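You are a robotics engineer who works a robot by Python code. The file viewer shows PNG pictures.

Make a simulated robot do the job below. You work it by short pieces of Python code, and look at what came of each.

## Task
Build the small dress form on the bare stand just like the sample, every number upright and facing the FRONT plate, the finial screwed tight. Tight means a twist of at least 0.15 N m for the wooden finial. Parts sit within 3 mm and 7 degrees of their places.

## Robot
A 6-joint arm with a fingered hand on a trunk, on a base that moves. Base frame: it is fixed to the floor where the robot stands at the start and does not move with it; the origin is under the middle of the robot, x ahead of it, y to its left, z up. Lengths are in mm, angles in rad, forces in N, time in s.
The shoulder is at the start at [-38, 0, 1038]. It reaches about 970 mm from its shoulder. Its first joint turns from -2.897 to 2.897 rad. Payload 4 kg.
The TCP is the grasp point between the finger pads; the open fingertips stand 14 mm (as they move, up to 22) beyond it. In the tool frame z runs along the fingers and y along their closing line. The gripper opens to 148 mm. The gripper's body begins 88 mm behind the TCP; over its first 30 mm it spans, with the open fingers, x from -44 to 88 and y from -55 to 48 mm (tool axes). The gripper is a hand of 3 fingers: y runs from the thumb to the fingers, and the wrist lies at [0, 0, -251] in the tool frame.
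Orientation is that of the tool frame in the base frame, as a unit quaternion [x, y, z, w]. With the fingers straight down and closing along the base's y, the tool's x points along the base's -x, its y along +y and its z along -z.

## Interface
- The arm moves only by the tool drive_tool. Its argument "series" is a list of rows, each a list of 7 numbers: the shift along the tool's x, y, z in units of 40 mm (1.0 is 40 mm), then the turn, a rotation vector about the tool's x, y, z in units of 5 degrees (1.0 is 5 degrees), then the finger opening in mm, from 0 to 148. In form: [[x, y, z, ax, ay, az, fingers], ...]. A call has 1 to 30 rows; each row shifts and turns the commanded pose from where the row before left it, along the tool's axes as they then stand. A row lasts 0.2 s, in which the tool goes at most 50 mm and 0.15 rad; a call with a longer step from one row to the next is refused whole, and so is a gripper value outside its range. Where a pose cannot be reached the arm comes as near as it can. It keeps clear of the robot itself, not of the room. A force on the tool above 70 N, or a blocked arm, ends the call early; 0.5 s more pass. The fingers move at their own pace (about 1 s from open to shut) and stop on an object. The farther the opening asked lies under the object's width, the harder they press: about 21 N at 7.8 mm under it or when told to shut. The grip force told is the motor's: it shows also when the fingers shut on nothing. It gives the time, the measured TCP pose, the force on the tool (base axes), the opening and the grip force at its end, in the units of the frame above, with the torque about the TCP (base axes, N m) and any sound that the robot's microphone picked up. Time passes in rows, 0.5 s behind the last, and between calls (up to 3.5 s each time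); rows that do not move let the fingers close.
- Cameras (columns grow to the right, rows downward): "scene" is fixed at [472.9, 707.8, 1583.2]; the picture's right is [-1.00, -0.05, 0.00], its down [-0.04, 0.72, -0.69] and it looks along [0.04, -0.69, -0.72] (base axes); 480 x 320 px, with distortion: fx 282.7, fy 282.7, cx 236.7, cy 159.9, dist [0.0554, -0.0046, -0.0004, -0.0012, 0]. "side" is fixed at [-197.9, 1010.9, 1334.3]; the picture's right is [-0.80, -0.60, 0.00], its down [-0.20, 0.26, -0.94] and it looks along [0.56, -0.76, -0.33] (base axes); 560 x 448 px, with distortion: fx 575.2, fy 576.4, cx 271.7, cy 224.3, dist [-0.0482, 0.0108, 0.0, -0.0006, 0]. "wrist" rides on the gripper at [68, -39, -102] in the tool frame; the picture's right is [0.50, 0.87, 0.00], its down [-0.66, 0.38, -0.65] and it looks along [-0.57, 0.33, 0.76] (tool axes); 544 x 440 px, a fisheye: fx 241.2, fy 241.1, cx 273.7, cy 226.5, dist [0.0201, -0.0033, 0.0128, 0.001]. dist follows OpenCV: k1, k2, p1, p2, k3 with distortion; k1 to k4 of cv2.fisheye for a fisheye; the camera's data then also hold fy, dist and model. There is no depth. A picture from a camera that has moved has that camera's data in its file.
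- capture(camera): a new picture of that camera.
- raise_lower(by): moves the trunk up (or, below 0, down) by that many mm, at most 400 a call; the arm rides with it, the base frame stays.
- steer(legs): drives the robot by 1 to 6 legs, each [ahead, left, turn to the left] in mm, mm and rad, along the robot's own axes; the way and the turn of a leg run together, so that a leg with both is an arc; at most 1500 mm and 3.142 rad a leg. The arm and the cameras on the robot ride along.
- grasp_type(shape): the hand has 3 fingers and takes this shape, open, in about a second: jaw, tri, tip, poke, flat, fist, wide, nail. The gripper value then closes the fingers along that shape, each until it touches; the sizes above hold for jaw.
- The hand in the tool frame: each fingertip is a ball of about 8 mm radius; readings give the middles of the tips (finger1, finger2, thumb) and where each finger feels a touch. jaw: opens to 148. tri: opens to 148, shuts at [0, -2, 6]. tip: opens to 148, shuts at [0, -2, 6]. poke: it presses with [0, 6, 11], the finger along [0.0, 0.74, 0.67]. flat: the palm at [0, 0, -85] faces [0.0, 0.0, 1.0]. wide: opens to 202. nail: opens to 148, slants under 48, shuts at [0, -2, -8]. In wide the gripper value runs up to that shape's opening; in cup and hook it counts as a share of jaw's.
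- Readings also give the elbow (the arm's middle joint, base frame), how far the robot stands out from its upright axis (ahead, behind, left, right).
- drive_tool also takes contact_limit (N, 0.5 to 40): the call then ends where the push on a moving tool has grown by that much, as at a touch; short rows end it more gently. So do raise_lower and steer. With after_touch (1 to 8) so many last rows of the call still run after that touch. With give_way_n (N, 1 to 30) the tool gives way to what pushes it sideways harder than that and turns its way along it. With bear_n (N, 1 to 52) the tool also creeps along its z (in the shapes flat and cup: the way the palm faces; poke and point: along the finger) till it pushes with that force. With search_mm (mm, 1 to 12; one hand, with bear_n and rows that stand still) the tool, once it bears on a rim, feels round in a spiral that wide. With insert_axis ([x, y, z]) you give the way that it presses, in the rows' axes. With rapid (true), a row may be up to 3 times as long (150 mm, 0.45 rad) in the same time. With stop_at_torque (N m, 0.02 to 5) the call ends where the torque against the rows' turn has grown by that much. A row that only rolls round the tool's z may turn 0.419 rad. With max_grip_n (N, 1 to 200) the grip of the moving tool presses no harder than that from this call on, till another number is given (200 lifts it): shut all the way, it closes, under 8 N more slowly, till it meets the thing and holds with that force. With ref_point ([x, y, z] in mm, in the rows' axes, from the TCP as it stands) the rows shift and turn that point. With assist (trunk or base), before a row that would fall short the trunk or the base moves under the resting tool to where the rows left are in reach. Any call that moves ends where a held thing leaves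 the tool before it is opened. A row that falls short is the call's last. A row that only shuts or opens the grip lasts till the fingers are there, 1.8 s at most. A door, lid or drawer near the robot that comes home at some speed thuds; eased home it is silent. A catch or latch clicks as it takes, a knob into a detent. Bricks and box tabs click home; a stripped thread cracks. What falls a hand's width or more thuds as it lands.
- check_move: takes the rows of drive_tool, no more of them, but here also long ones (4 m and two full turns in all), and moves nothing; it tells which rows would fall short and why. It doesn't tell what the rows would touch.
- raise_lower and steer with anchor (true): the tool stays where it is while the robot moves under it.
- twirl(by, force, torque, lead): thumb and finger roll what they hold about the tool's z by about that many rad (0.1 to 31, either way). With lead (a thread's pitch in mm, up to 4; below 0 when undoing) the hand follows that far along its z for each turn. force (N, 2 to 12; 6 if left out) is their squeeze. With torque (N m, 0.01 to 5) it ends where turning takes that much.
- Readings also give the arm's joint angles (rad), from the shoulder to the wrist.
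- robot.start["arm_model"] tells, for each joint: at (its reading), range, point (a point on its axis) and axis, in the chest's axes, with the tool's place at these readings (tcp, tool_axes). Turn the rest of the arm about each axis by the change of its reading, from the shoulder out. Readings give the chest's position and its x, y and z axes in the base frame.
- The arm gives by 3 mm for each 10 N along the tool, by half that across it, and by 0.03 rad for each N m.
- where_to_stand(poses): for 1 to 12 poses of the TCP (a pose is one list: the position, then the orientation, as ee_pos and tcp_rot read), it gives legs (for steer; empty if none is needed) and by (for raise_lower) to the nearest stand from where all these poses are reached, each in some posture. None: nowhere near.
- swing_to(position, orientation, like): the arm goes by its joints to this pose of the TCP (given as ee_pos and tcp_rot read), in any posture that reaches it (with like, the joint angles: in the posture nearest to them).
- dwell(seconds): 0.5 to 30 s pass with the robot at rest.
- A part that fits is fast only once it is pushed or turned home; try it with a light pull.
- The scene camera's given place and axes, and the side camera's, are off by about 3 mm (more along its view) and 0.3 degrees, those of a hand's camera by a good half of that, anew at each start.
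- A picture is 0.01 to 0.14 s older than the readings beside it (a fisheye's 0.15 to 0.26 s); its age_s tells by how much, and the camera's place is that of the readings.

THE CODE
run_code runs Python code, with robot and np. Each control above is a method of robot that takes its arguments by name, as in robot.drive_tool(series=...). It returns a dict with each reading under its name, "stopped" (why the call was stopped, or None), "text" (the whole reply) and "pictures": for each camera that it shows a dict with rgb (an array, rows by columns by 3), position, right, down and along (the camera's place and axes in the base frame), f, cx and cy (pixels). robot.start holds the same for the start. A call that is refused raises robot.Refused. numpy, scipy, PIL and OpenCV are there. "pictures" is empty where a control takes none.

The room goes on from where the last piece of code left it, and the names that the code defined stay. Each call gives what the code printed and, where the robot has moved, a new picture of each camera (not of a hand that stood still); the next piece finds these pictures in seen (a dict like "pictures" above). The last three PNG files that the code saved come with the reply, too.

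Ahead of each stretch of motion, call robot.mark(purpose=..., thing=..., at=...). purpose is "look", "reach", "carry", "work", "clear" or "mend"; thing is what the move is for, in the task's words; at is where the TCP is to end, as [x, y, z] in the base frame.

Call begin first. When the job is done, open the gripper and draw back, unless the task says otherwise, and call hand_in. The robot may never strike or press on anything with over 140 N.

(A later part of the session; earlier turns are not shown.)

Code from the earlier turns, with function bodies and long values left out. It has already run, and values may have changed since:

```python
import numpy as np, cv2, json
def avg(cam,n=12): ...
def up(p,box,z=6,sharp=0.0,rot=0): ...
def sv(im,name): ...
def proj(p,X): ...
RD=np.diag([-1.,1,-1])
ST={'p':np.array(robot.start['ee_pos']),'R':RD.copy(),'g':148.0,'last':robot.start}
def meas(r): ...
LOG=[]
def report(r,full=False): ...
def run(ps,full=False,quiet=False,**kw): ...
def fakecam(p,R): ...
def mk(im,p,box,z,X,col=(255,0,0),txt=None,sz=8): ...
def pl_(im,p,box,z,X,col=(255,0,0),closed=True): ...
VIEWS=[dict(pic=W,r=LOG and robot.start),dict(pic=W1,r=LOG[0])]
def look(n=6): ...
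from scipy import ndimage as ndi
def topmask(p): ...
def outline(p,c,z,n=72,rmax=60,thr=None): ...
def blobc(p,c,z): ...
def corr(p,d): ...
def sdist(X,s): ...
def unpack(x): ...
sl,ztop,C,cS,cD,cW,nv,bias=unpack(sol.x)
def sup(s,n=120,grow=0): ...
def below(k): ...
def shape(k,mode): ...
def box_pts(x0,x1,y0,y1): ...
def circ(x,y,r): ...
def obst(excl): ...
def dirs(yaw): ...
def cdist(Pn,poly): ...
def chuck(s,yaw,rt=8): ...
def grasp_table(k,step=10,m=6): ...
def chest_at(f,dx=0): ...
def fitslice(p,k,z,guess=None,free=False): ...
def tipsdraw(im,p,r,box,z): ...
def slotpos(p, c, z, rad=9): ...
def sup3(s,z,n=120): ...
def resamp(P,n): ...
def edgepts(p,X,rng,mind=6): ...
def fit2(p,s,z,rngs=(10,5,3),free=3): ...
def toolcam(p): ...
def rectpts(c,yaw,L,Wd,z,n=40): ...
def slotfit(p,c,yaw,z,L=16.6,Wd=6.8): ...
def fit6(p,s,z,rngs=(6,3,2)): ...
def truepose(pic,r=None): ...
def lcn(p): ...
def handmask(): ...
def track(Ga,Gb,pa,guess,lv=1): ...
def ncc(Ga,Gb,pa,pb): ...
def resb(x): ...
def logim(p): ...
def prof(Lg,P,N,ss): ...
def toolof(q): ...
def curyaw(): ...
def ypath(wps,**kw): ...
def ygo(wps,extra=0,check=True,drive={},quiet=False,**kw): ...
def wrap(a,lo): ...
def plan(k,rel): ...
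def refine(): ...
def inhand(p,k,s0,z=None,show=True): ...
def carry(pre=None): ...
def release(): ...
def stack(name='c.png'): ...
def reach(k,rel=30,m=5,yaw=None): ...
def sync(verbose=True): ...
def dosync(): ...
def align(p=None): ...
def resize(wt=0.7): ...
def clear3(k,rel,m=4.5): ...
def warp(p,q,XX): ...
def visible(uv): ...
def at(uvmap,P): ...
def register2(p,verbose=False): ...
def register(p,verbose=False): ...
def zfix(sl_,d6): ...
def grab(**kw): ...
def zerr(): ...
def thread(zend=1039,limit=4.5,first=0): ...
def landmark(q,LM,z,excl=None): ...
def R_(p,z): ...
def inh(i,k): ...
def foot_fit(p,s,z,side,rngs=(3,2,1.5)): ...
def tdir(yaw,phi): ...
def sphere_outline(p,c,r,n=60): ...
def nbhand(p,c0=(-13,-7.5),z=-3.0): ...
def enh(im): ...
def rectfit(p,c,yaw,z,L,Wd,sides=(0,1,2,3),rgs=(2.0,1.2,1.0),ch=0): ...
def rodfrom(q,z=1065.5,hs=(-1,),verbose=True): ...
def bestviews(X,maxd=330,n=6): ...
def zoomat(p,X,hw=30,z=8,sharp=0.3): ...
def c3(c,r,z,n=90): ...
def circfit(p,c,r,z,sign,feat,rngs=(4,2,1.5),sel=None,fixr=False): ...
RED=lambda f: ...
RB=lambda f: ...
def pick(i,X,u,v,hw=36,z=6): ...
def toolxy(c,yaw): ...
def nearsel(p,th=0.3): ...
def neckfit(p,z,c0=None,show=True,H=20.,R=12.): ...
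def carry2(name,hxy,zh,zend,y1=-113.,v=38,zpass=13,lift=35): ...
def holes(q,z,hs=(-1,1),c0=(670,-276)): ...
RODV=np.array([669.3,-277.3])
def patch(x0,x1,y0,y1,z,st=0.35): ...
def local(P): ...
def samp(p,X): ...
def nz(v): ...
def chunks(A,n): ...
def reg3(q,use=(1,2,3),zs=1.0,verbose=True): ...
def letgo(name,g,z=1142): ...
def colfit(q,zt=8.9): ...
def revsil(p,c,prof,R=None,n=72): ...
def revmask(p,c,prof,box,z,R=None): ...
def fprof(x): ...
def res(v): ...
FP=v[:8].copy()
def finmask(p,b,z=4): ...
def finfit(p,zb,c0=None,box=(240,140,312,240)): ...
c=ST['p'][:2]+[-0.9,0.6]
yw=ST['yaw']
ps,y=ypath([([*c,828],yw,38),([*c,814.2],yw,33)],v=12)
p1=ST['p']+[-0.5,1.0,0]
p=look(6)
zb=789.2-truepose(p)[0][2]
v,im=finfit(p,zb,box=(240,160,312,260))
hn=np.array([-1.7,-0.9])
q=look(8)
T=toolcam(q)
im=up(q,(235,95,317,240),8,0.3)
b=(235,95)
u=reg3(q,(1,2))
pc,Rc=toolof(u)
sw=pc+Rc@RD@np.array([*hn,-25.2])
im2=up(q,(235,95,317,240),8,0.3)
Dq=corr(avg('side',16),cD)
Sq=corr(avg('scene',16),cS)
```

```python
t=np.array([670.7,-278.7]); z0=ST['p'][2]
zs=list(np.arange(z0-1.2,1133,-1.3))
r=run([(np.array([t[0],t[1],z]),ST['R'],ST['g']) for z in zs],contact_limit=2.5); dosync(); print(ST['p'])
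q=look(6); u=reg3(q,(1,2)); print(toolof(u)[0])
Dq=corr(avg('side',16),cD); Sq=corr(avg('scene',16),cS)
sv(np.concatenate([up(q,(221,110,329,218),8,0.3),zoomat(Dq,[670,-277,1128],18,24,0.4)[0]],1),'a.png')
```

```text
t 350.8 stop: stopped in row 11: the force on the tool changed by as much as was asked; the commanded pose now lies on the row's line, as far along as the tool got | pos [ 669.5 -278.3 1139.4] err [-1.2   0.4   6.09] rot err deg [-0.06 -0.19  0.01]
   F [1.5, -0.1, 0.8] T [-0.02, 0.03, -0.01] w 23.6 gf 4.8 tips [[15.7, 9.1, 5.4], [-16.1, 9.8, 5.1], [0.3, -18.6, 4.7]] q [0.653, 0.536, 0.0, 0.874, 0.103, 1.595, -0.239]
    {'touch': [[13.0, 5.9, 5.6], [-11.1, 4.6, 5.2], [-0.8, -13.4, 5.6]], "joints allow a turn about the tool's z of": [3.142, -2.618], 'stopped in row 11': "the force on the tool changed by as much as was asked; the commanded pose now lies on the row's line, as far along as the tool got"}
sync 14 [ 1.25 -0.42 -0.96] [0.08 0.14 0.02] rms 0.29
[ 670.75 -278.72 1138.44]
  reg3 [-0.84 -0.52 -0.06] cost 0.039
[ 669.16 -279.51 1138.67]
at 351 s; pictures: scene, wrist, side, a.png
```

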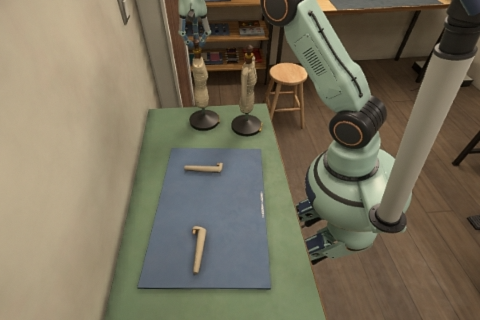

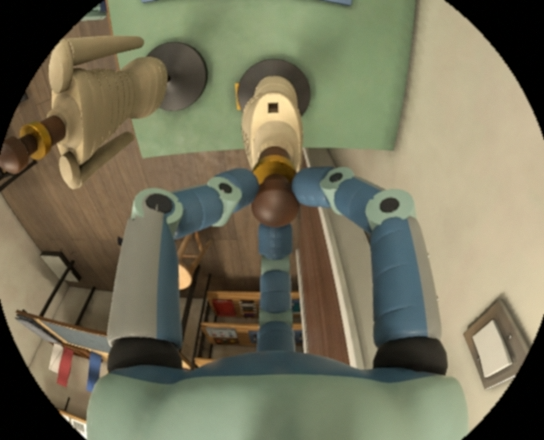

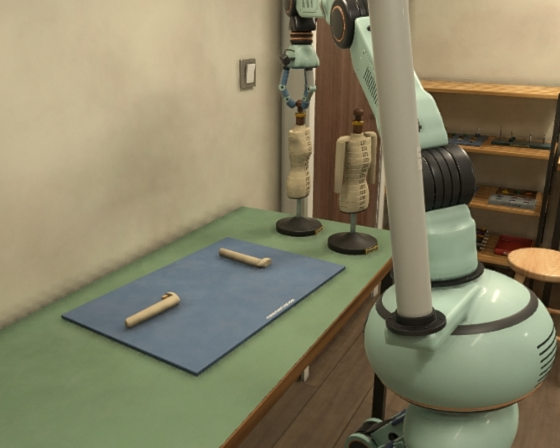

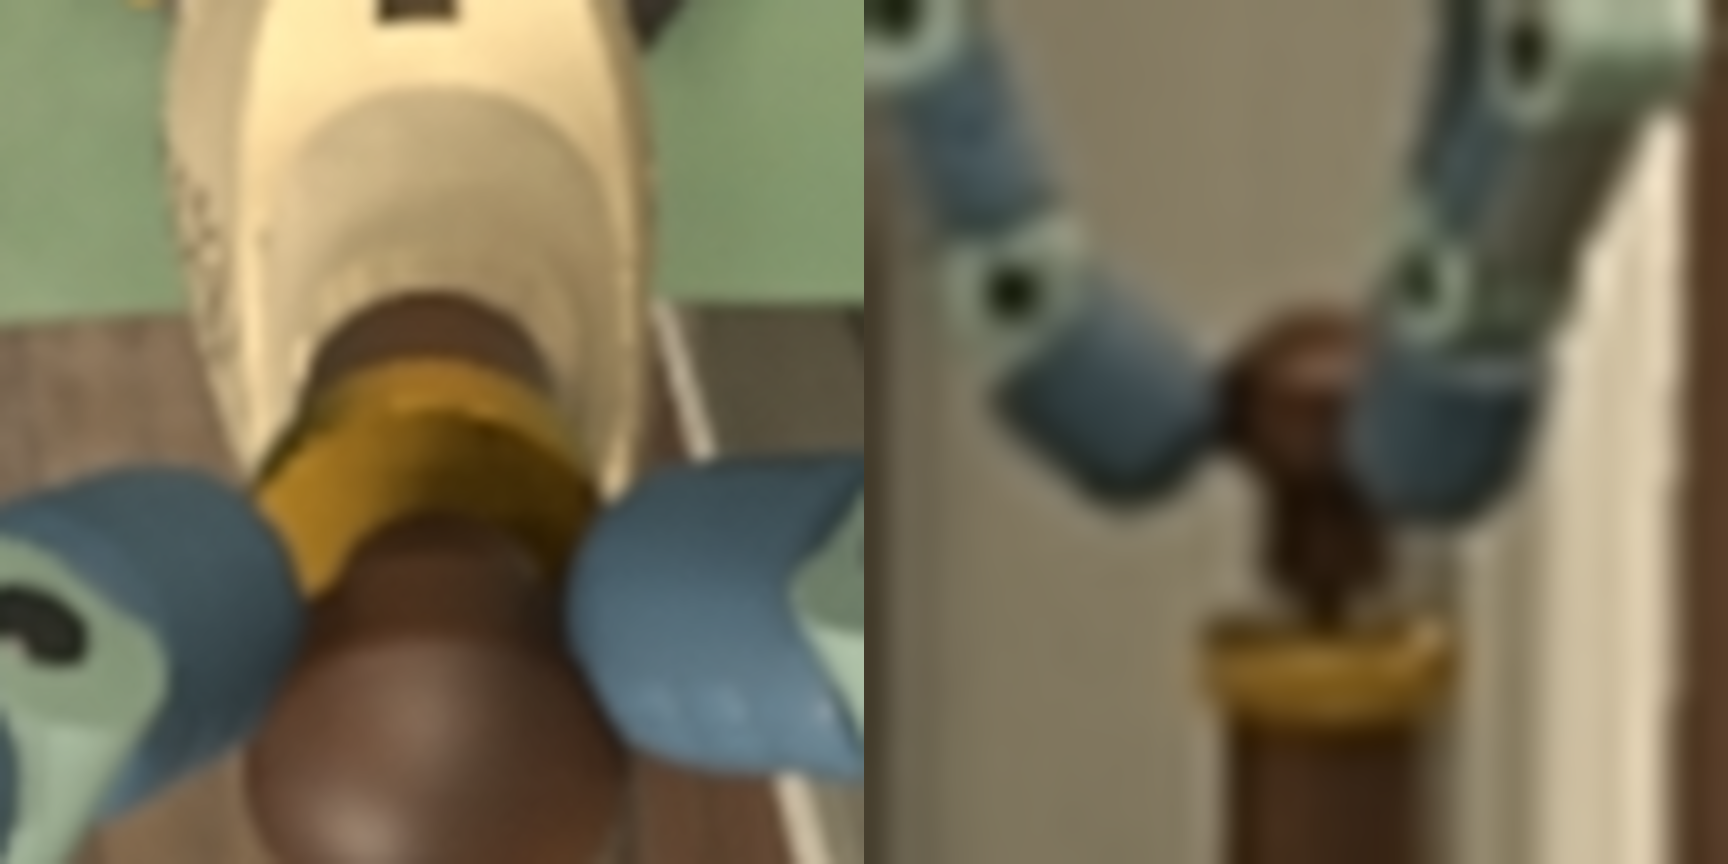

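```python
PF0=VIEWS[-1]['pic']; DF0=Dq
robot.mark(purpose='work',thing='finial',at=[670.7,-278.7,1133.5])
g=ST['g']; rows=[[0,0,0,0,0,0,g]]+[[0,0,0,0,0,a/5,g] for a in (8,16,21,22,22,22,22,21,14,6)]
r=robot.drive_tool(series=rows,bear_n=3,stop_at_torque=0.18); ST['last']=r; LOG.append({k:v for k,v in r.items() if k!='pictures'})
ST['p'],ST['R']=meas(r); dosync(); report(r); print(ST['p'],curyaw())
q=look(6); Dq=corr(avg('side',16),cD)
sv(np.concatenate([up(q,(221,130,329,238),8,0.3),zoomat(Dq,[670,-277,1128],18,24,0.4)[0]],1),'a.png')
```

```text
sync 14 [-0.74 -0.74 -0.71] [-0.04  0.14  0.1 ] rms 0.3
t 353.4 stop: None | pos [ 671.  -277.7 1137. ] err [0.74 0.74 0.71] rot err deg [ 0.04 -0.14 -0.1 ]
   F [-0.1, 2.1, 2.7] T [0.0, -0.03, -0.01] w 24.0 gf 4.7 tips [[16.6, 9.7, 5.0], [-16.1, 9.8, 5.1], [0.3, -18.6, 4.7]] q [0.653, 0.534, 0.0, 0.88, 0.103, 1.592, 2.801]
    {'touch': [[10.3, 6.4, 6.8], [-10.5, 6.4, 6.3], [0.1, -13.8, 5.9]], "joints allow a turn about the tool's z of": [0.175, -5.76]}
[ 670.26 -278.44 1136.29] 73.01650455848286
at 353 s; pictures: scene, wrist, side, a.png
```

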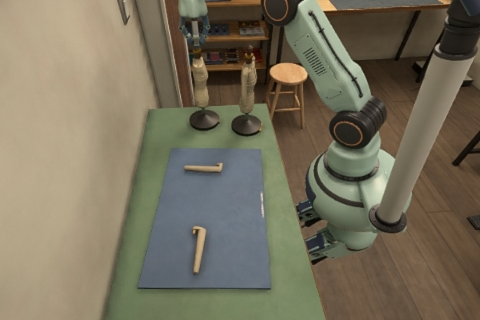

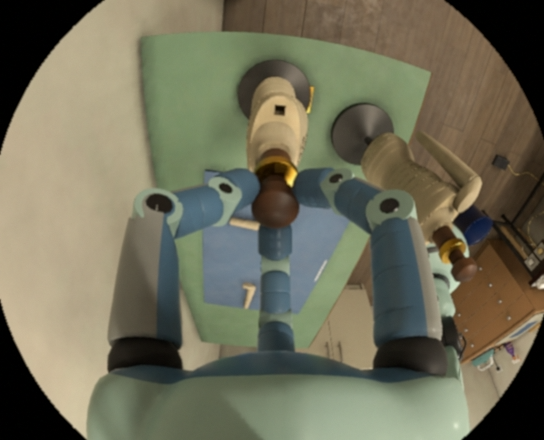

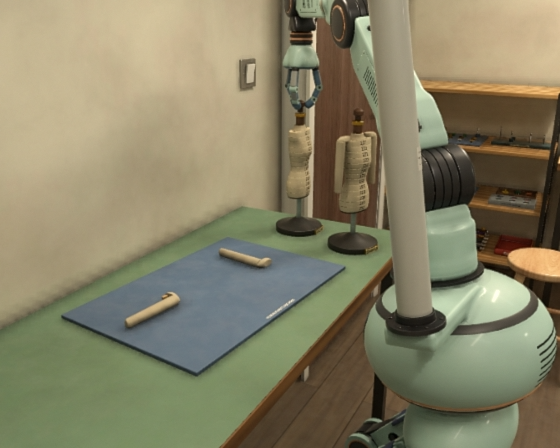

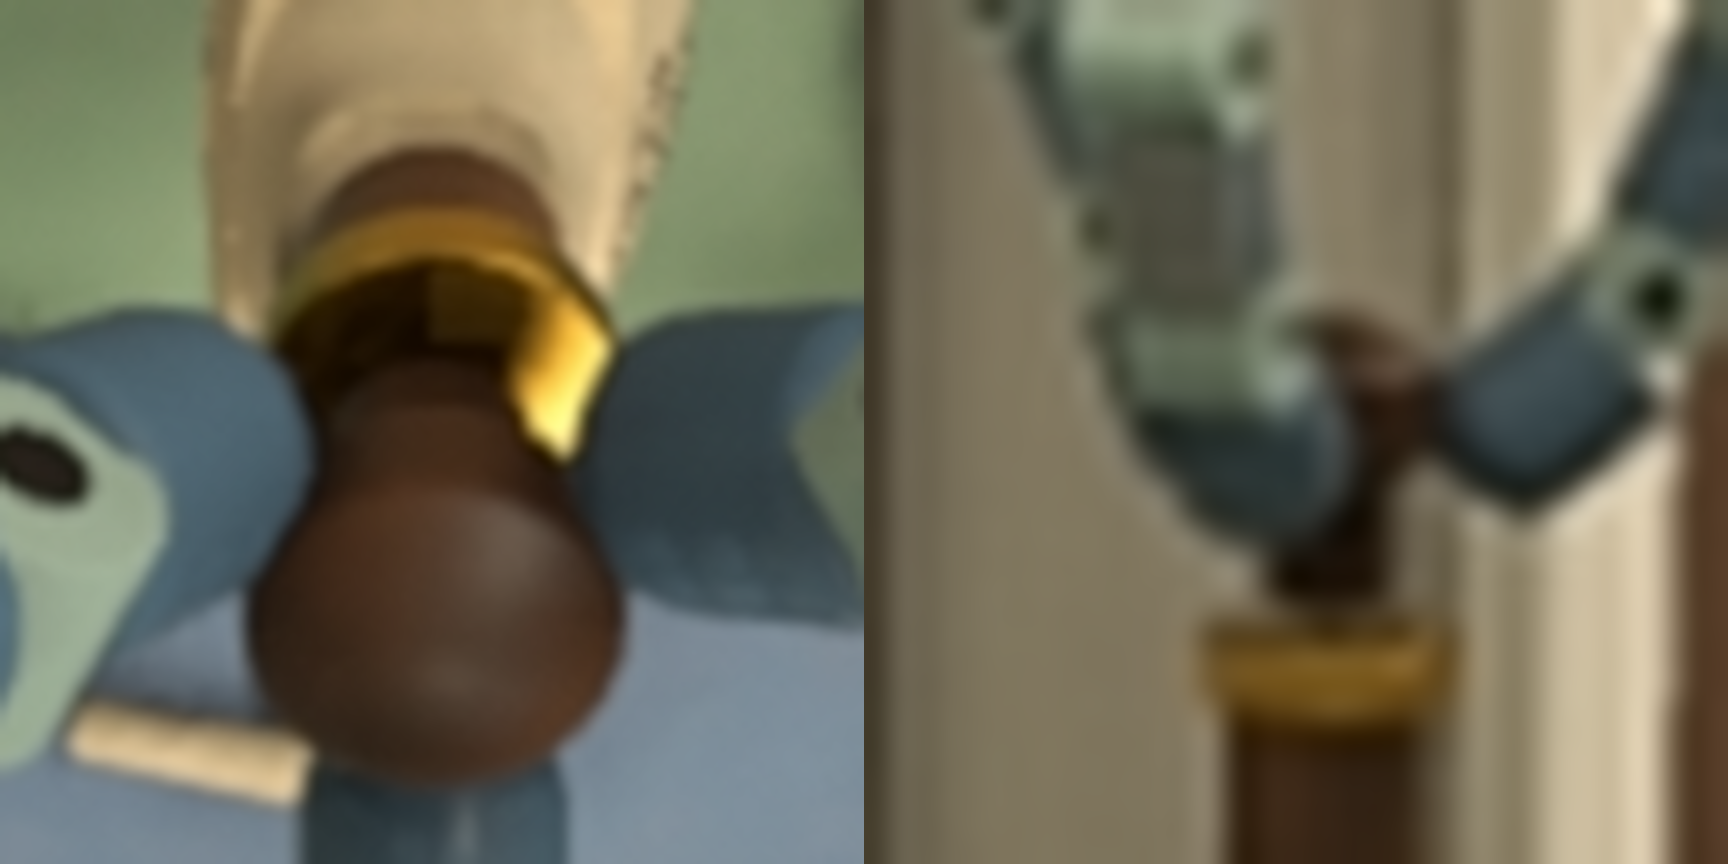

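```python
def drv(rows,**kw):
    r=robot.drive_tool(series=rows,**kw); ST['last']=r; LOG.append({k:v for k,v in r.items() if k!='pictures'})
    ST['p'],ST['R']=meas(r); ST['g']=rows[-1][6]; dosync(); report(r); return r
def spin(total,top=23.5,ease=(8,16)):
    a=abs(total); rest=a-2*sum(ease); n=int(np.ceil(rest/top)); return [np.sign(total)*x for x in list(ease)+[rest/n]*n+list(ease)[::-1]]
def rewind(to=-2.85,dz=0.7,grip=6,xy=(670.7,-278.2)):
    j7=ST['last']['joint angles'][6]; sh=ST['R'].T@np.r_[np.array(xy)-ST['p'][:2],dz]/40
    rows=[[*sh.tolist(),0,0,0,33.]]+[[0,0,0,0,0,a/5,33.] for a in spin(np.degrees(to-j7))]+[[0,0,0,0,0,0,g] for g in (28.,23.,17.,17.)]
    return drv(rows,max_grip_n=grip)
def stroke(to=2.85,tq=0.08,bear=2.5):
    j7=ST['last']['joint angles'][6]; z0=ST['p'][2]
    r=drv([[0,0,0,0,0,a/5,ST['g']] for a in spin(np.degrees(to-j7))],bear_n=bear,stop_at_torque=tq); print('z',z0,'->',ST['p'][2],'turned',r['joint angles'][6]-j7); return r
r=rewind(); assert len([t for t in r.get('touch',[]) if t])==3
r=stroke()
q=look(6); Dq=corr(avg('side',16),cD)
sv(np.concatenate([up(q,(221,130,329,238),8,0.3),zoomat(Dq,[670,-277,1128],18,24,0.4)[0]],1),'a.png')
```

```text
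sync 14 [ 0.28 -0.28  0.24] [0.02 0.07 0.25] rms 0.28
t 359.6 stop: None | pos [ 670.5 -277.9 1136.7] err [-0.28  0.28 -0.24] rot err deg [-0.02 -0.07 -0.25]
   F [-1.6, 0.4, -0.3] T [0.01, -0.03, 0.01] w 26.3 gf 4.9 tips [[17.6, 8.4, 5.0], [-16.1, 9.8, 5.1], [0.3, -18.6, 4.7]] q [0.653, 0.534, 0.0, 0.88, 0.106, 1.592, -2.848]
    {'mean force': [-0.36, 0.35, 0.14], 'touch': [[12.0, 5.6, 4.1], [-10.7, 5.9, 4.8], [0.1, -13.2, 5.4]], "joints allow a turn about the tool's z of": [5.76, 0.0]}
sync 14 [ 0.73 -0.86 -1.56] [-0.08 -0.1   0.18] rms 0.25
t 363.3 stop: None | pos [ 670.  -276.9 1136.4] err [-0.73  0.86  1.56] rot err deg [ 0.08  0.1  -0.18]
   F [0.2, -0.6, 1.6] T [0.01, 0.0, 0.01] w 27.2 gf 6.1 tips [[15.8, 9.6, 5.1], [-16.1, 9.8, 5.1], [0.3, -18.6, 4.7]] q [0.651, 0.538, 0.0, 0.878, 0.103, 1.593, 2.85]
    {'touch': [[10.9, 5.4, 4.1], [-10.7, 5.5, 5.0], [-0.3, -13.0, 5.2]], "joints allow a turn about the tool's z of": [0.175, -5.76]}
z 1136.9359283253502 -> 1134.8402285441757 turned 5.698
at 363 s; pictures: scene, wrist, side, a.png
```

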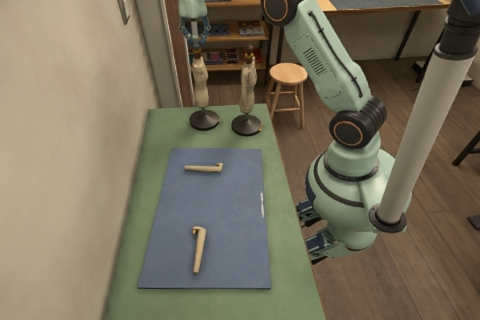

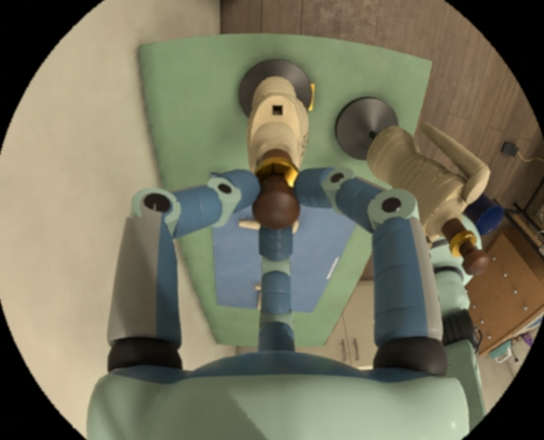

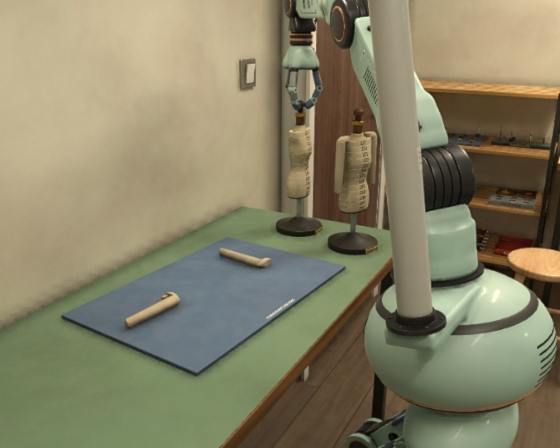

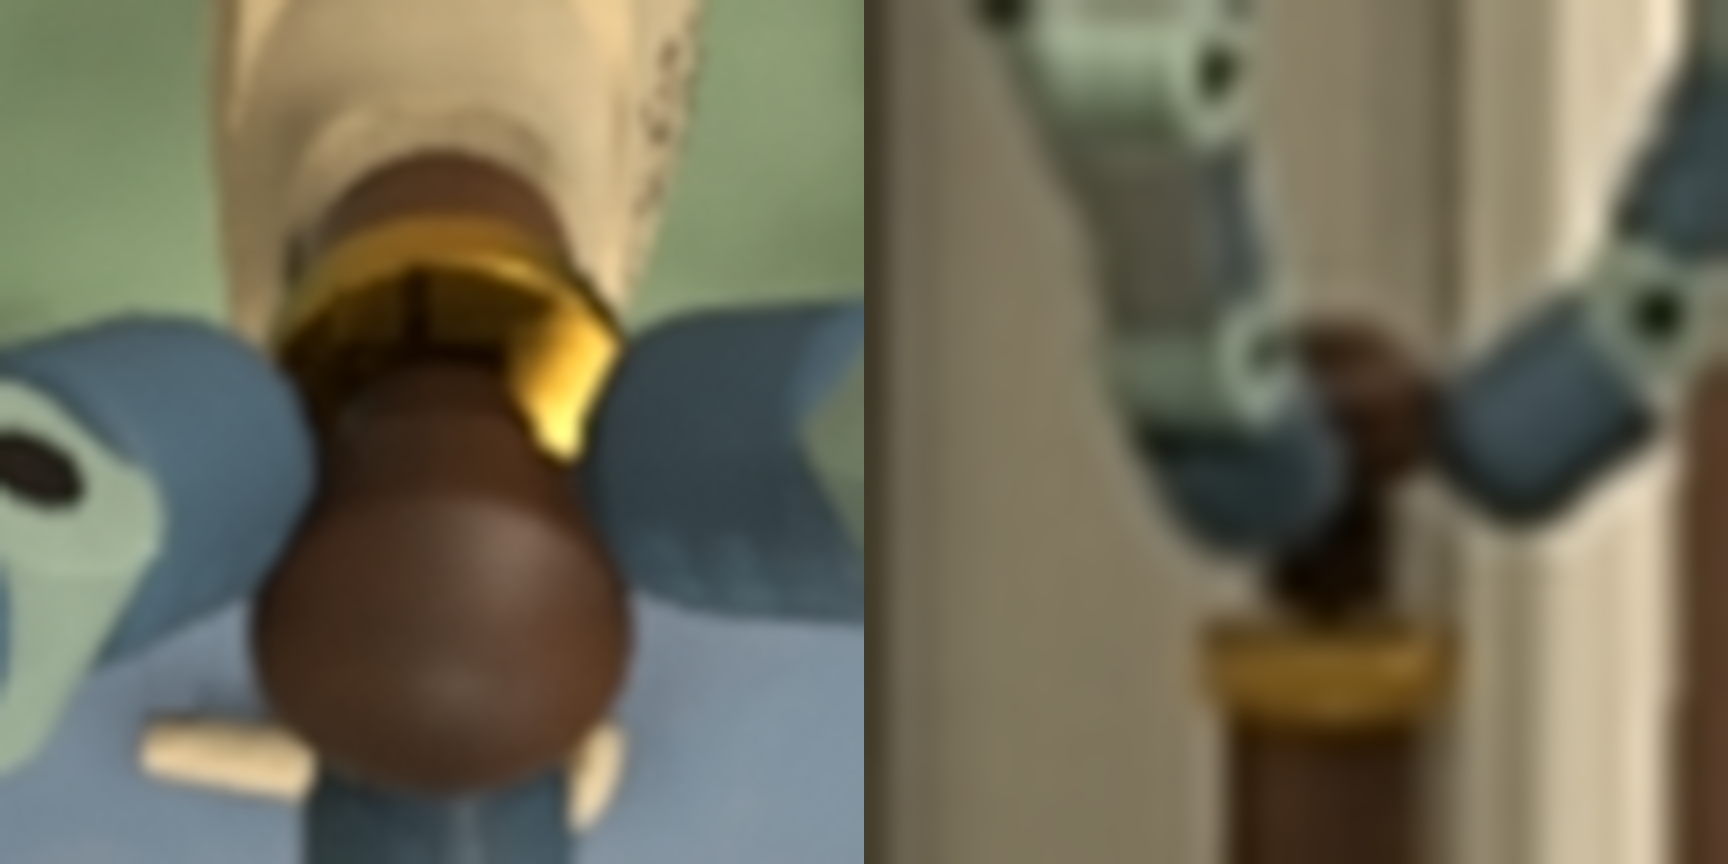

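```python
TOPS=[]
def fintop(Dq):
    u=proj(Dq,np.array([669.3,-277.3,1130.])); zs=np.arange(1128,1156,.1); uv=proj(Dq,np.c_[np.full(len(zs),668.),np.full(len(zs),-276.5),zs])
    f=Dq['f32']; v=ndi.map_coordinates(f[...,1]+f[...,2],[uv[:,1],uv[:,0]],order=3); g=np.gradient(v); k=zs>1137
    return zs[k][g[k].argmax()]
print('before',fintop(DF0),'now',fintop(Dq))
for n in range(3):
    r=rewind(dz=1.1); assert len([t for t in r.get('touch',[]) if t])==3
    r=stroke(bear=2.0); Dq=corr(avg('side',12),cD); print('top',fintop(Dq))
    if r['stopped']: break
q=look(6)
sv(np.concatenate([up(q,(221,130,329,238),8,0.3),zoomat(Dq,[670,-277,1128],18,24,0.4)[0]],1),'a.png')
```

```text
before 1145.2999999999843 now 1143.8999999999855
sync 14 [-0.81 -1.11  0.7 ] [-0.21 -0.37  0.26] rms 0.29
t 368.5 stop: None | pos [ 671.5 -277.  1135.6] err [ 0.81  1.11 -0.7 ] rot err deg [ 0.21  0.37 -0.26]
   F [-1.2, 1.1, 0.5] T [0.03, 0.01, 0.01] w 28.3 gf 4.2 tips [[17.0, 9.4, 5.7], [-16.4, 8.7, 4.0], [-0.5, -19.0, 4.2]] q [0.651, 0.543, 0.0, 0.866, 0.103, 1.602, -2.85]
    {'mean force': [-0.76, 0.31, -0.08], 'touch': [[12.1, 6.7, 4.9], [-11.1, 6.1, 4.4], [-0.3, -11.8, 5.7]], "joints allow a turn about the tool's z of": [5.76, 0.0]}
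sync 14 [-0.17 -0.1  -0.33] [ 0.17 -0.07  0.02] rms 0.25
t 372.2 stop: None | pos [ 671.2 -278.  1134.3] err [0.17 0.1  0.33] rot err deg [-0.17  0.07 -0.02]
   F [-2.4, 1.7, 2.1] T [0.03, 0.05, -0.01] w 28.0 gf 6.2 tips [[17.0, 9.4, 5.7], [-17.1, 10.3, 3.6], [-0.5, -19.0, 4.2]] q [0.649, 0.534, 0.0, 0.888, 0.099, 1.581, 2.847]
    {'touch': [[10.9, 5.6, 5.1], [-11.6, 6.7, 4.9], [0.5, -11.7, 4.4]], "joints allow a turn about the tool's z of": [0.175, -5.76]}
z 1136.3043219887738 -> 1133.9696445442235 turned 5.697
top 1143.0999999999863
sync 14 [-0.29 -0.41  0.47] [-0.12 -0.07  0.26] rms 0.26
t 377.4 stop: None | pos [ 671.  -277.9 1134.8] err [ 0.29  0.41 -0.47] rot err deg [ 0.12  0.07 -0.26]
   F [0.0, 0.5, 0.3] T [-0.02, 0.0, -0.06] w 28.2 gf 5.8 tips [[17.3, 9.5, 5.0], [-16.5, 8.7, 4.6], [-0.5, -18.9, 5.8]] q [0.651, 0.536, 0.0, 0.885, 0.103, 1.587, -2.848]
    {'mean force': [-0.82, 0.44, -0.04], 'touch': [[11.2, 5.6, 5.3], [-10.2, 6.1, 5.0], [-0.6, -12.7, 4.9]], "joints allow a turn about the tool's z of": [5.76, 0.0]}
sync 14 [ 0.52 -1.45  0.91] [-0.06  0.29  0.07] rms 0.26
t 381.1 stop: None | pos [ 670.1 -276.6 1132. ] err [-0.52  1.45 -0.91] rot err deg [ 0.06 -0.29 -0.07]
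   F [0.4, 0.0, 2.1] T [-0.01, -0.02, -0.03] w 27.9 gf 6.5 tips [[16.4, 9.9, 3.5], [-16.5, 8.7, 4.6], [-0.5, -18.9, 5.8]] q [0.653, 0.532, 0.0, 0.895, 0.108, 1.58, 2.848]
    {'touch': [[11.2, 5.3, 5.0], [-10.8, 7.6, 5.6], [1.0, -13.7, 5.2]], "joints allow a turn about the tool's z of": [0.175, -5.76]}
z 1135.268815869903 -> 1132.9093890070042 turned 5.696
top 1142.0999999999872
sync 14 [-1.18 -0.21 -0.83] [ 0.22 -0.12 -0.13] rms 0.26
t 386.2 stop: None | pos [ 671.8 -278.1 1134.9] err [1.18 0.21 0.83] rot err deg [-0.22  0.12  0.13]
   F [-0.3, 0.8, 0.6] T [-0.01, 0.01, 0.01] w 27.7 gf 4.3 tips [[16.8, 9.0, 4.9], [-16.2, 9.1, 4.5], [-0.5, -18.9, 5.8]] q [0.651, 0.534, 0.0, 0.885, 0.101, 1.587, -2.85]
    {'mean force': [-0.55, 0.19, 0.43], 'touch': [[11.0, 5.3, 5.3], [-10.5, 6.1, 4.5], [0.5, -13.2, 4.8]], "joints allow a turn about the tool's z of": [5.76, 0.0]}
sync 14 [ 0.67 -0.3   0.41] [0.17 0.01 0.04] rms 0.3
t 390.0 stop: None | pos [ 670.2 -278.1 1133.6] err [-0.67  0.3  -0.41] rot err deg [-0.17 -0.01 -0.04]
   F [-1.9, 1.7, 2.5] T [0.01, 0.01, 0.07] w 25.8 gf 6.6 tips [[15.8, 9.0, 5.8], [-15.9, 10.2, 5.2], [-0.5, -18.9, 5.8]] q [0.649, 0.538, 0.0, 0.885, 0.099, 1.587, 2.852]
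    {'touch': [[10.8, 6.9, 5.1], [-11.4, 7.0, 4.9], [-1.5, -12.5, 6.1]], "joints allow a turn about the tool's z of": [0.0, -5.76]}
z 1134.0653933463532 -> 1134.0087491602294 turned 5.702
top 1141.8999999999874
at 390 s; pictures: scene, wrist, side, a.png
```

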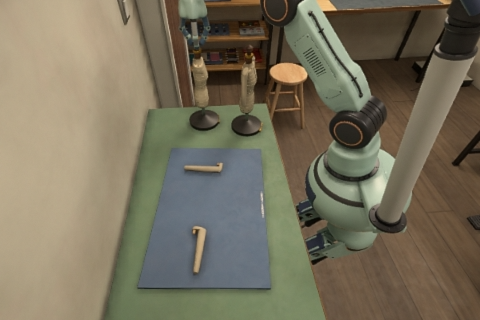

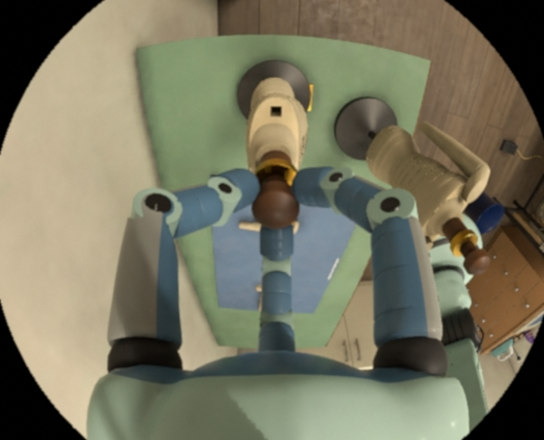

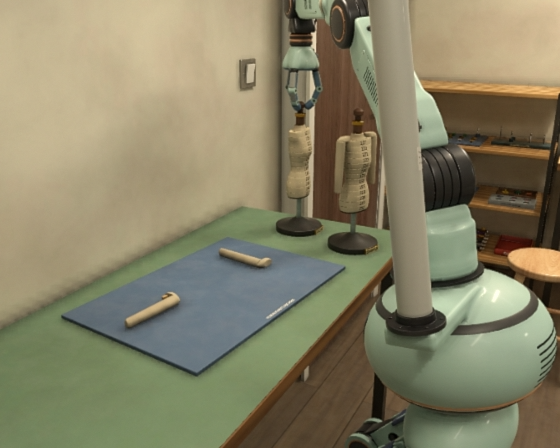

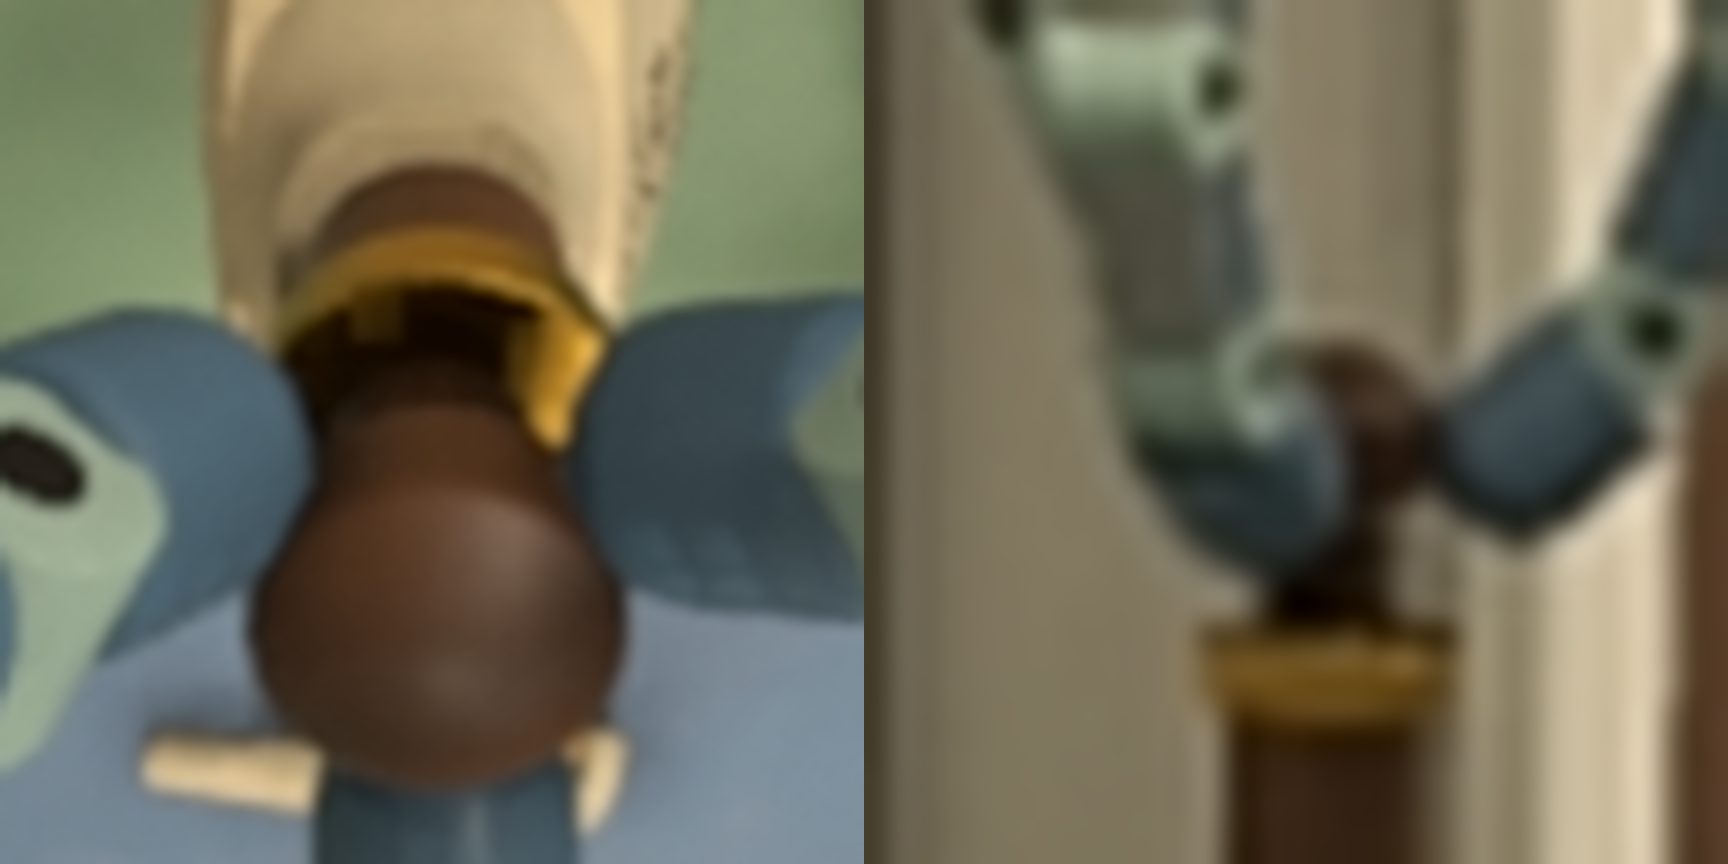

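```python
j7=ST['last']['joint angles'][6]; sh=ST['R'].T@(np.array([670.4,-278.0,1134.4])-ST['p'])/40
rows=[[*sh.tolist(),0,0,0,33.]]+[[0,0,0,0,0,a/5,33.] for a in spin(np.degrees(-0.6-j7))]+[[0,0,0,0,0,0,g] for g in (28.,23.,18.,12.,6.,0.,0.,0.)]
r=drv(rows,max_grip_n=200)
q=look(6); Dq=corr(avg('side',12),cD); PT0=q
sv(np.concatenate([up(q,(221,130,329,238),8,0.3),zoomat(Dq,[670,-277,1128],18,24,0.4)[0]],1),'a.png')
```

```text
sync 14 [-0.2  -0.37  0.3 ] [-0.13  0.    0.07] rms 0.26
t 395.2 stop: None | pos [ 670.5 -277.8 1133.5] err [ 0.2   0.37 -0.3 ] rot err deg [ 0.13 -0.   -0.07]
   F [-1.1, -0.4, 0.1] T [0.02, 0.02, -0.03] w 28.3 gf 15.0 tips [[15.2, 9.0, 2.8], [-14.6, 9.3, 4.2], [-0.3, -17.8, 4.2]] q [0.651, 0.536, 0.0, 0.887, 0.105, 1.587, -0.6]
    {'mean force': [0.31, -0.3, -0.04], 'touch': [[10.2, 6.3, 4.1], [-10.4, 5.6, 4.7], [-0.8, -12.8, 4.8]], "joints allow a turn about the tool's z of": [3.491, -2.269]}
at 395 s; pictures: scene, wrist, side, a.png
```

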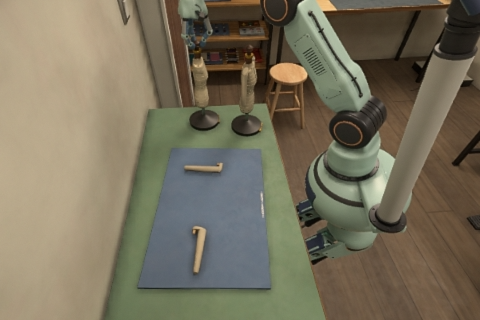

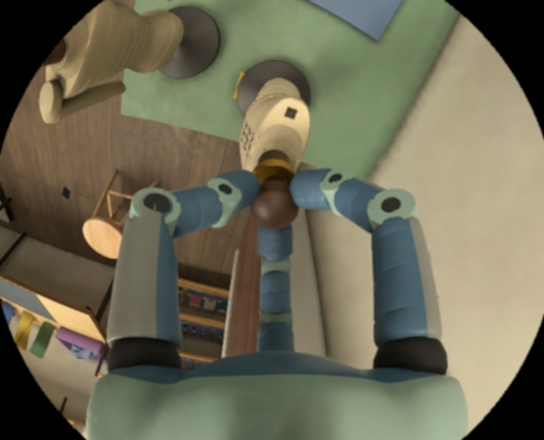

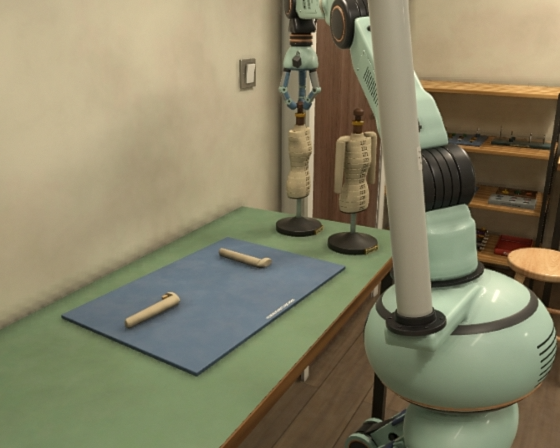

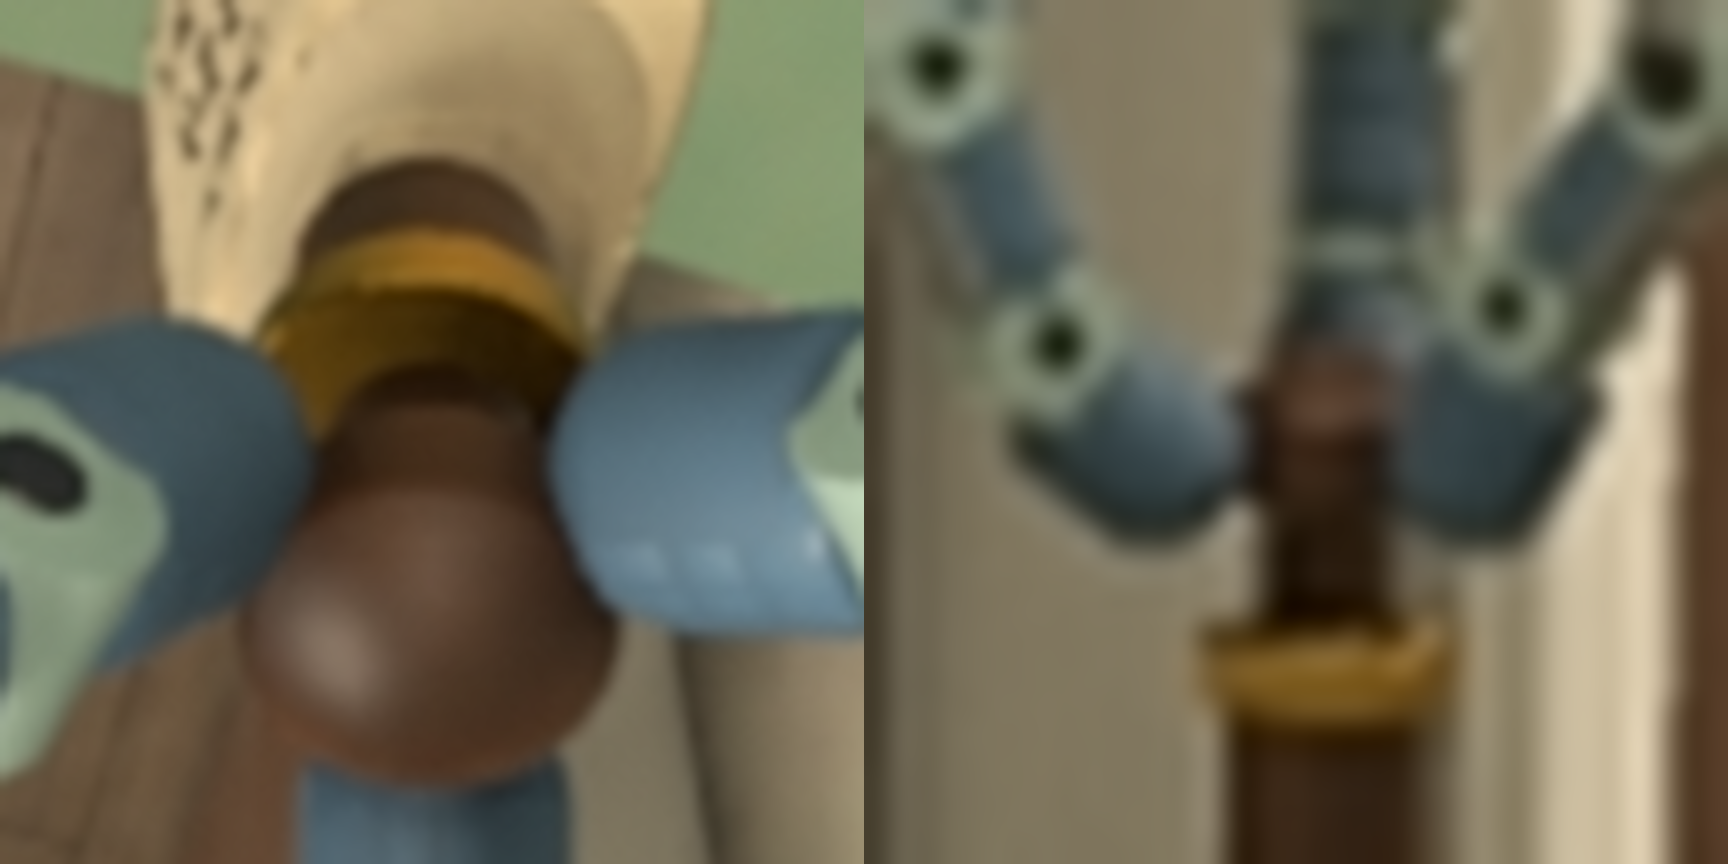

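```python
r=drv([[0,0,0,0,0,0,0.]]*2+[[0,0,0,0,0,3/5,0.]]*20,stop_at_torque=0.21); print(r['text'])
q=look(6); sv(np.concatenate([up(PT0,(120,0,400,260),3),up(q,(120,0,400,260),3)],1),'a.png')
```

```text
sync 14 [0.27 0.21 0.44] [-0.06 -0.12 -0.25] rms 0.26
t 401.9 stop: None | pos [ 670.1 -278.3 1133.2] err [-0.27 -0.21 -0.44] rot err deg [0.06 0.12 0.25]
   F [0.4, -2.8, 0.1] T [-0.03, 0.03, 0.22] w 28.4 gf 20.9 tips [[15.2, 9.0, 2.8], [-13.8, 9.5, 3.5], [-0.3, -17.8, 4.2]] q [0.651, 0.538, 0.0, 0.885, 0.103, 1.588, 0.442]
    {'touch': [[11.1, 5.9, 4.0], [-11.2, 6.0, 4.8], [0.5, -12.9, 3.9]], "joints allow a turn about the tool's z of": [2.443, -3.316]}
time_s: 401.9
ee_pos: [670.1, -278.3, 1133.2]
tcp_rot: [0.97, 0.242, -0.001, -0.001]
ft_force: [0.4, -2.8, 0.1]
wrist_torque: [-0.03, 0.03, 0.22]
gripper_width: 28.4
grasp_force: 20.9
shape: tip
fingertips: [[15.2, 9.0, 2.8], [-13.8, 9.5, 3.5], [-0.3, -17.8, 4.2]]
touch: [[11.1, 5.9, 4.0], [-11.2, 6.0, 4.8], [0.5, -12.9, 3.9]]
joint angles: [0.651, 0.538, 0.0, 0.885, 0.103, 1.588, 0.442]
elbow: [392.3, -74.3, 1343.4]
joints allow a turn about the tool's z of: [2.443, -3.316]
trunk travel left (down, up): [-226.0, 91.0]
robot x, y, heading: [199.6, 58.8, 0.001]
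stands out: [536.0, 302.0, 346.0, 396.0]
chest position: [134.2, 59.8, 1078.5]
chest axes: [[0.9858, 0.0026, -0.1682], [-0.0026, 1.0, 0.0003], [0.1682, 0.0002, 0.9858]]
at 402 s; pictures: scene, wrist, side, a.png
```

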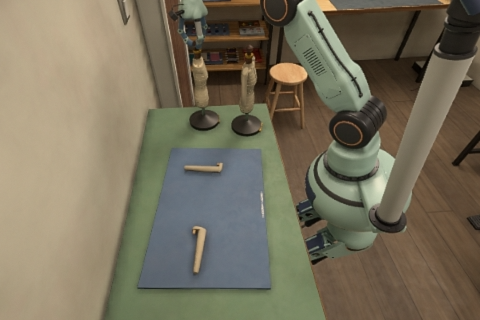

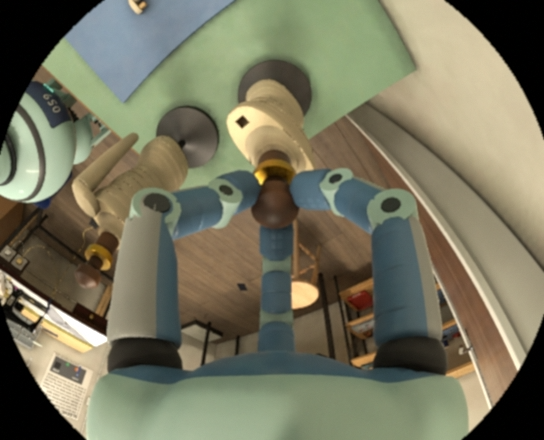

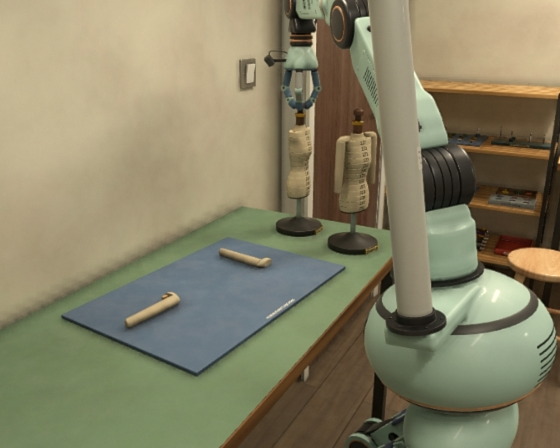

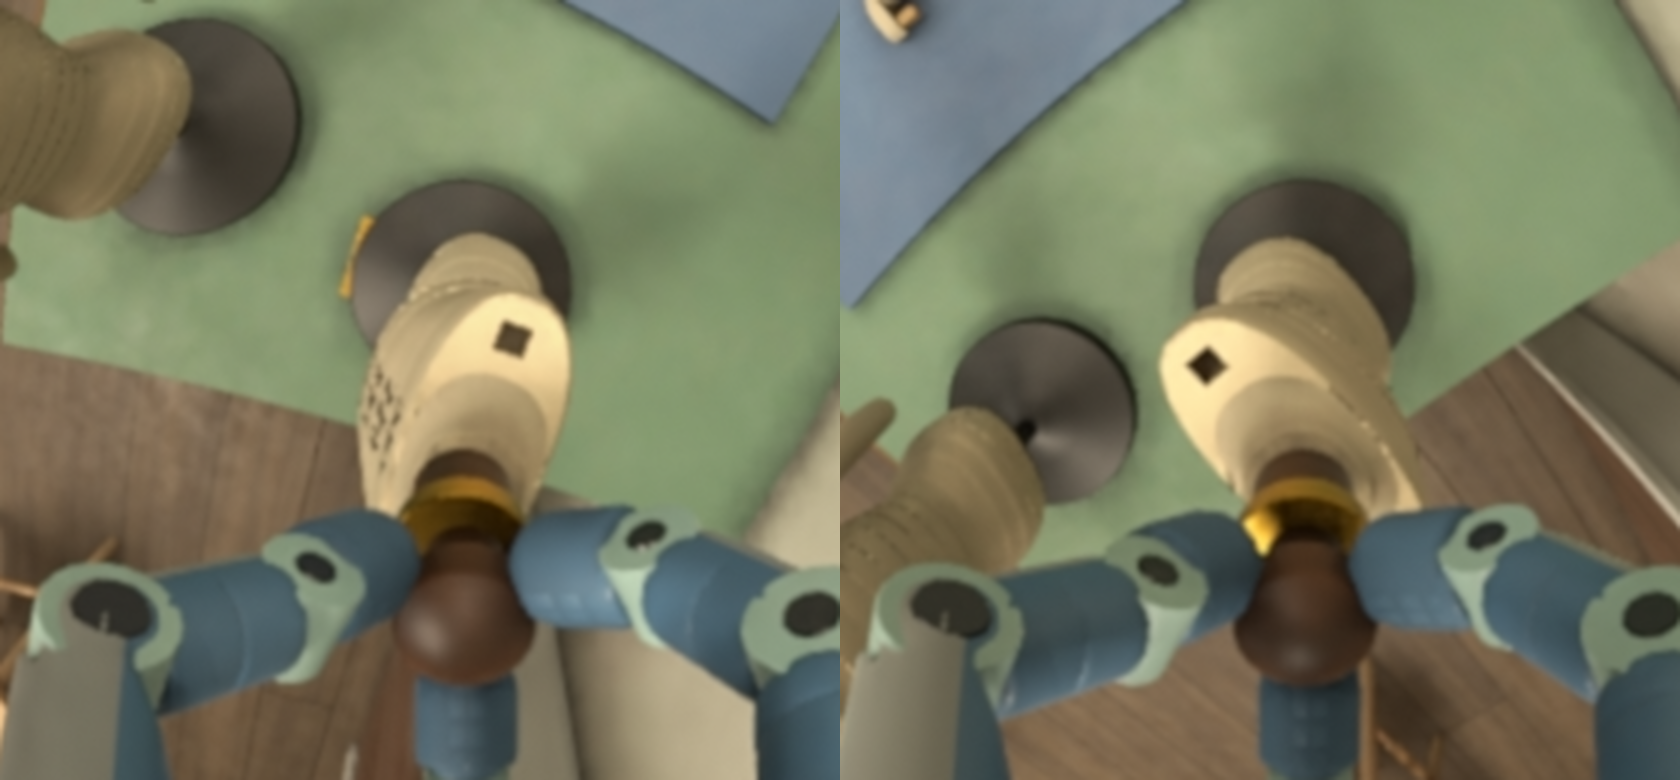

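```python
r=drv([[0,0,0,0,0,3/5,0.]]*4,stop_at_torque=0.07)
TQ=[r['wrist_torque'][2]]
for i in range(2):
    r=robot.dwell(seconds=0.5); TQ.append(r['wrist_torque'][2]); ST['last']=r
print(TQ,np.mean(TQ)); print(r['text'])
PTT=look(8)
```

```text
sync 14 [0.35 0.57 0.44] [-0.18 -0.01 -0.51] rms 0.26
t 403.0 stop: None | pos [ 670.  -278.6 1133.2] err [-0.35 -0.57 -0.44] rot err deg [0.18 0.01 0.51]
   F [-0.6, -0.4, 0.4] T [0.0, -0.01, 0.26] w 28.4 gf 21.6 tips [[15.2, 9.0, 2.8], [-13.8, 9.5, 3.5], [-0.3, -17.8, 4.2]] q [0.653, 0.539, 0.0, 0.88, 0.105, 1.592, 0.644]
    {'touch': [[11.0, 5.9, 3.6], [-10.1, 5.8, 5.3], [-0.2, -12.5, 3.8]], "joints allow a turn about the tool's z of": [2.269, -3.665]}
[0.26, 0.26, 0.25] 0.25666666666666665
time_s: 404.0
ee_pos: [670.0, -278.6, 1133.2]
tcp_rot: [0.99, 0.143, 0.0, -0.002]
ft_force: [-0.4, -0.5, 0.6]
mean force: [-0.29, -0.43, -0.08]
wrist_torque: [-0.01, 0.02, 0.25]
gripper_width: 28.4
grasp_force: 21.1
shape: tip
fingertips: [[15.2, 9.0, 2.8], [-13.8, 9.5, 3.5], [-0.3, -17.8, 4.2]]
touch: [[10.8, 6.8, 3.9], [-10.0, 6.5, 4.4], [-0.2, -12.4, 4.1]]
joint angles: [0.653, 0.539, 0.0, 0.881, 0.105, 1.592, 0.642]
elbow: [391.6, -74.4, 1340.2]
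trunk travel left (down, up): [-226.0, 91.0]
robot x, y, heading: [199.6, 58.8, 0.003]
stands out: [550.0, 302.0, 346.0, 395.0]
chest position: [134.1, 60.1, 1078.5]
chest axes: [[0.9858, 0.0026, -0.1681], [-0.0027, 1.0, 0.0], [0.1681, 0.0004, 0.9858]]
at 404 s; pictures: scene, wrist, side
```

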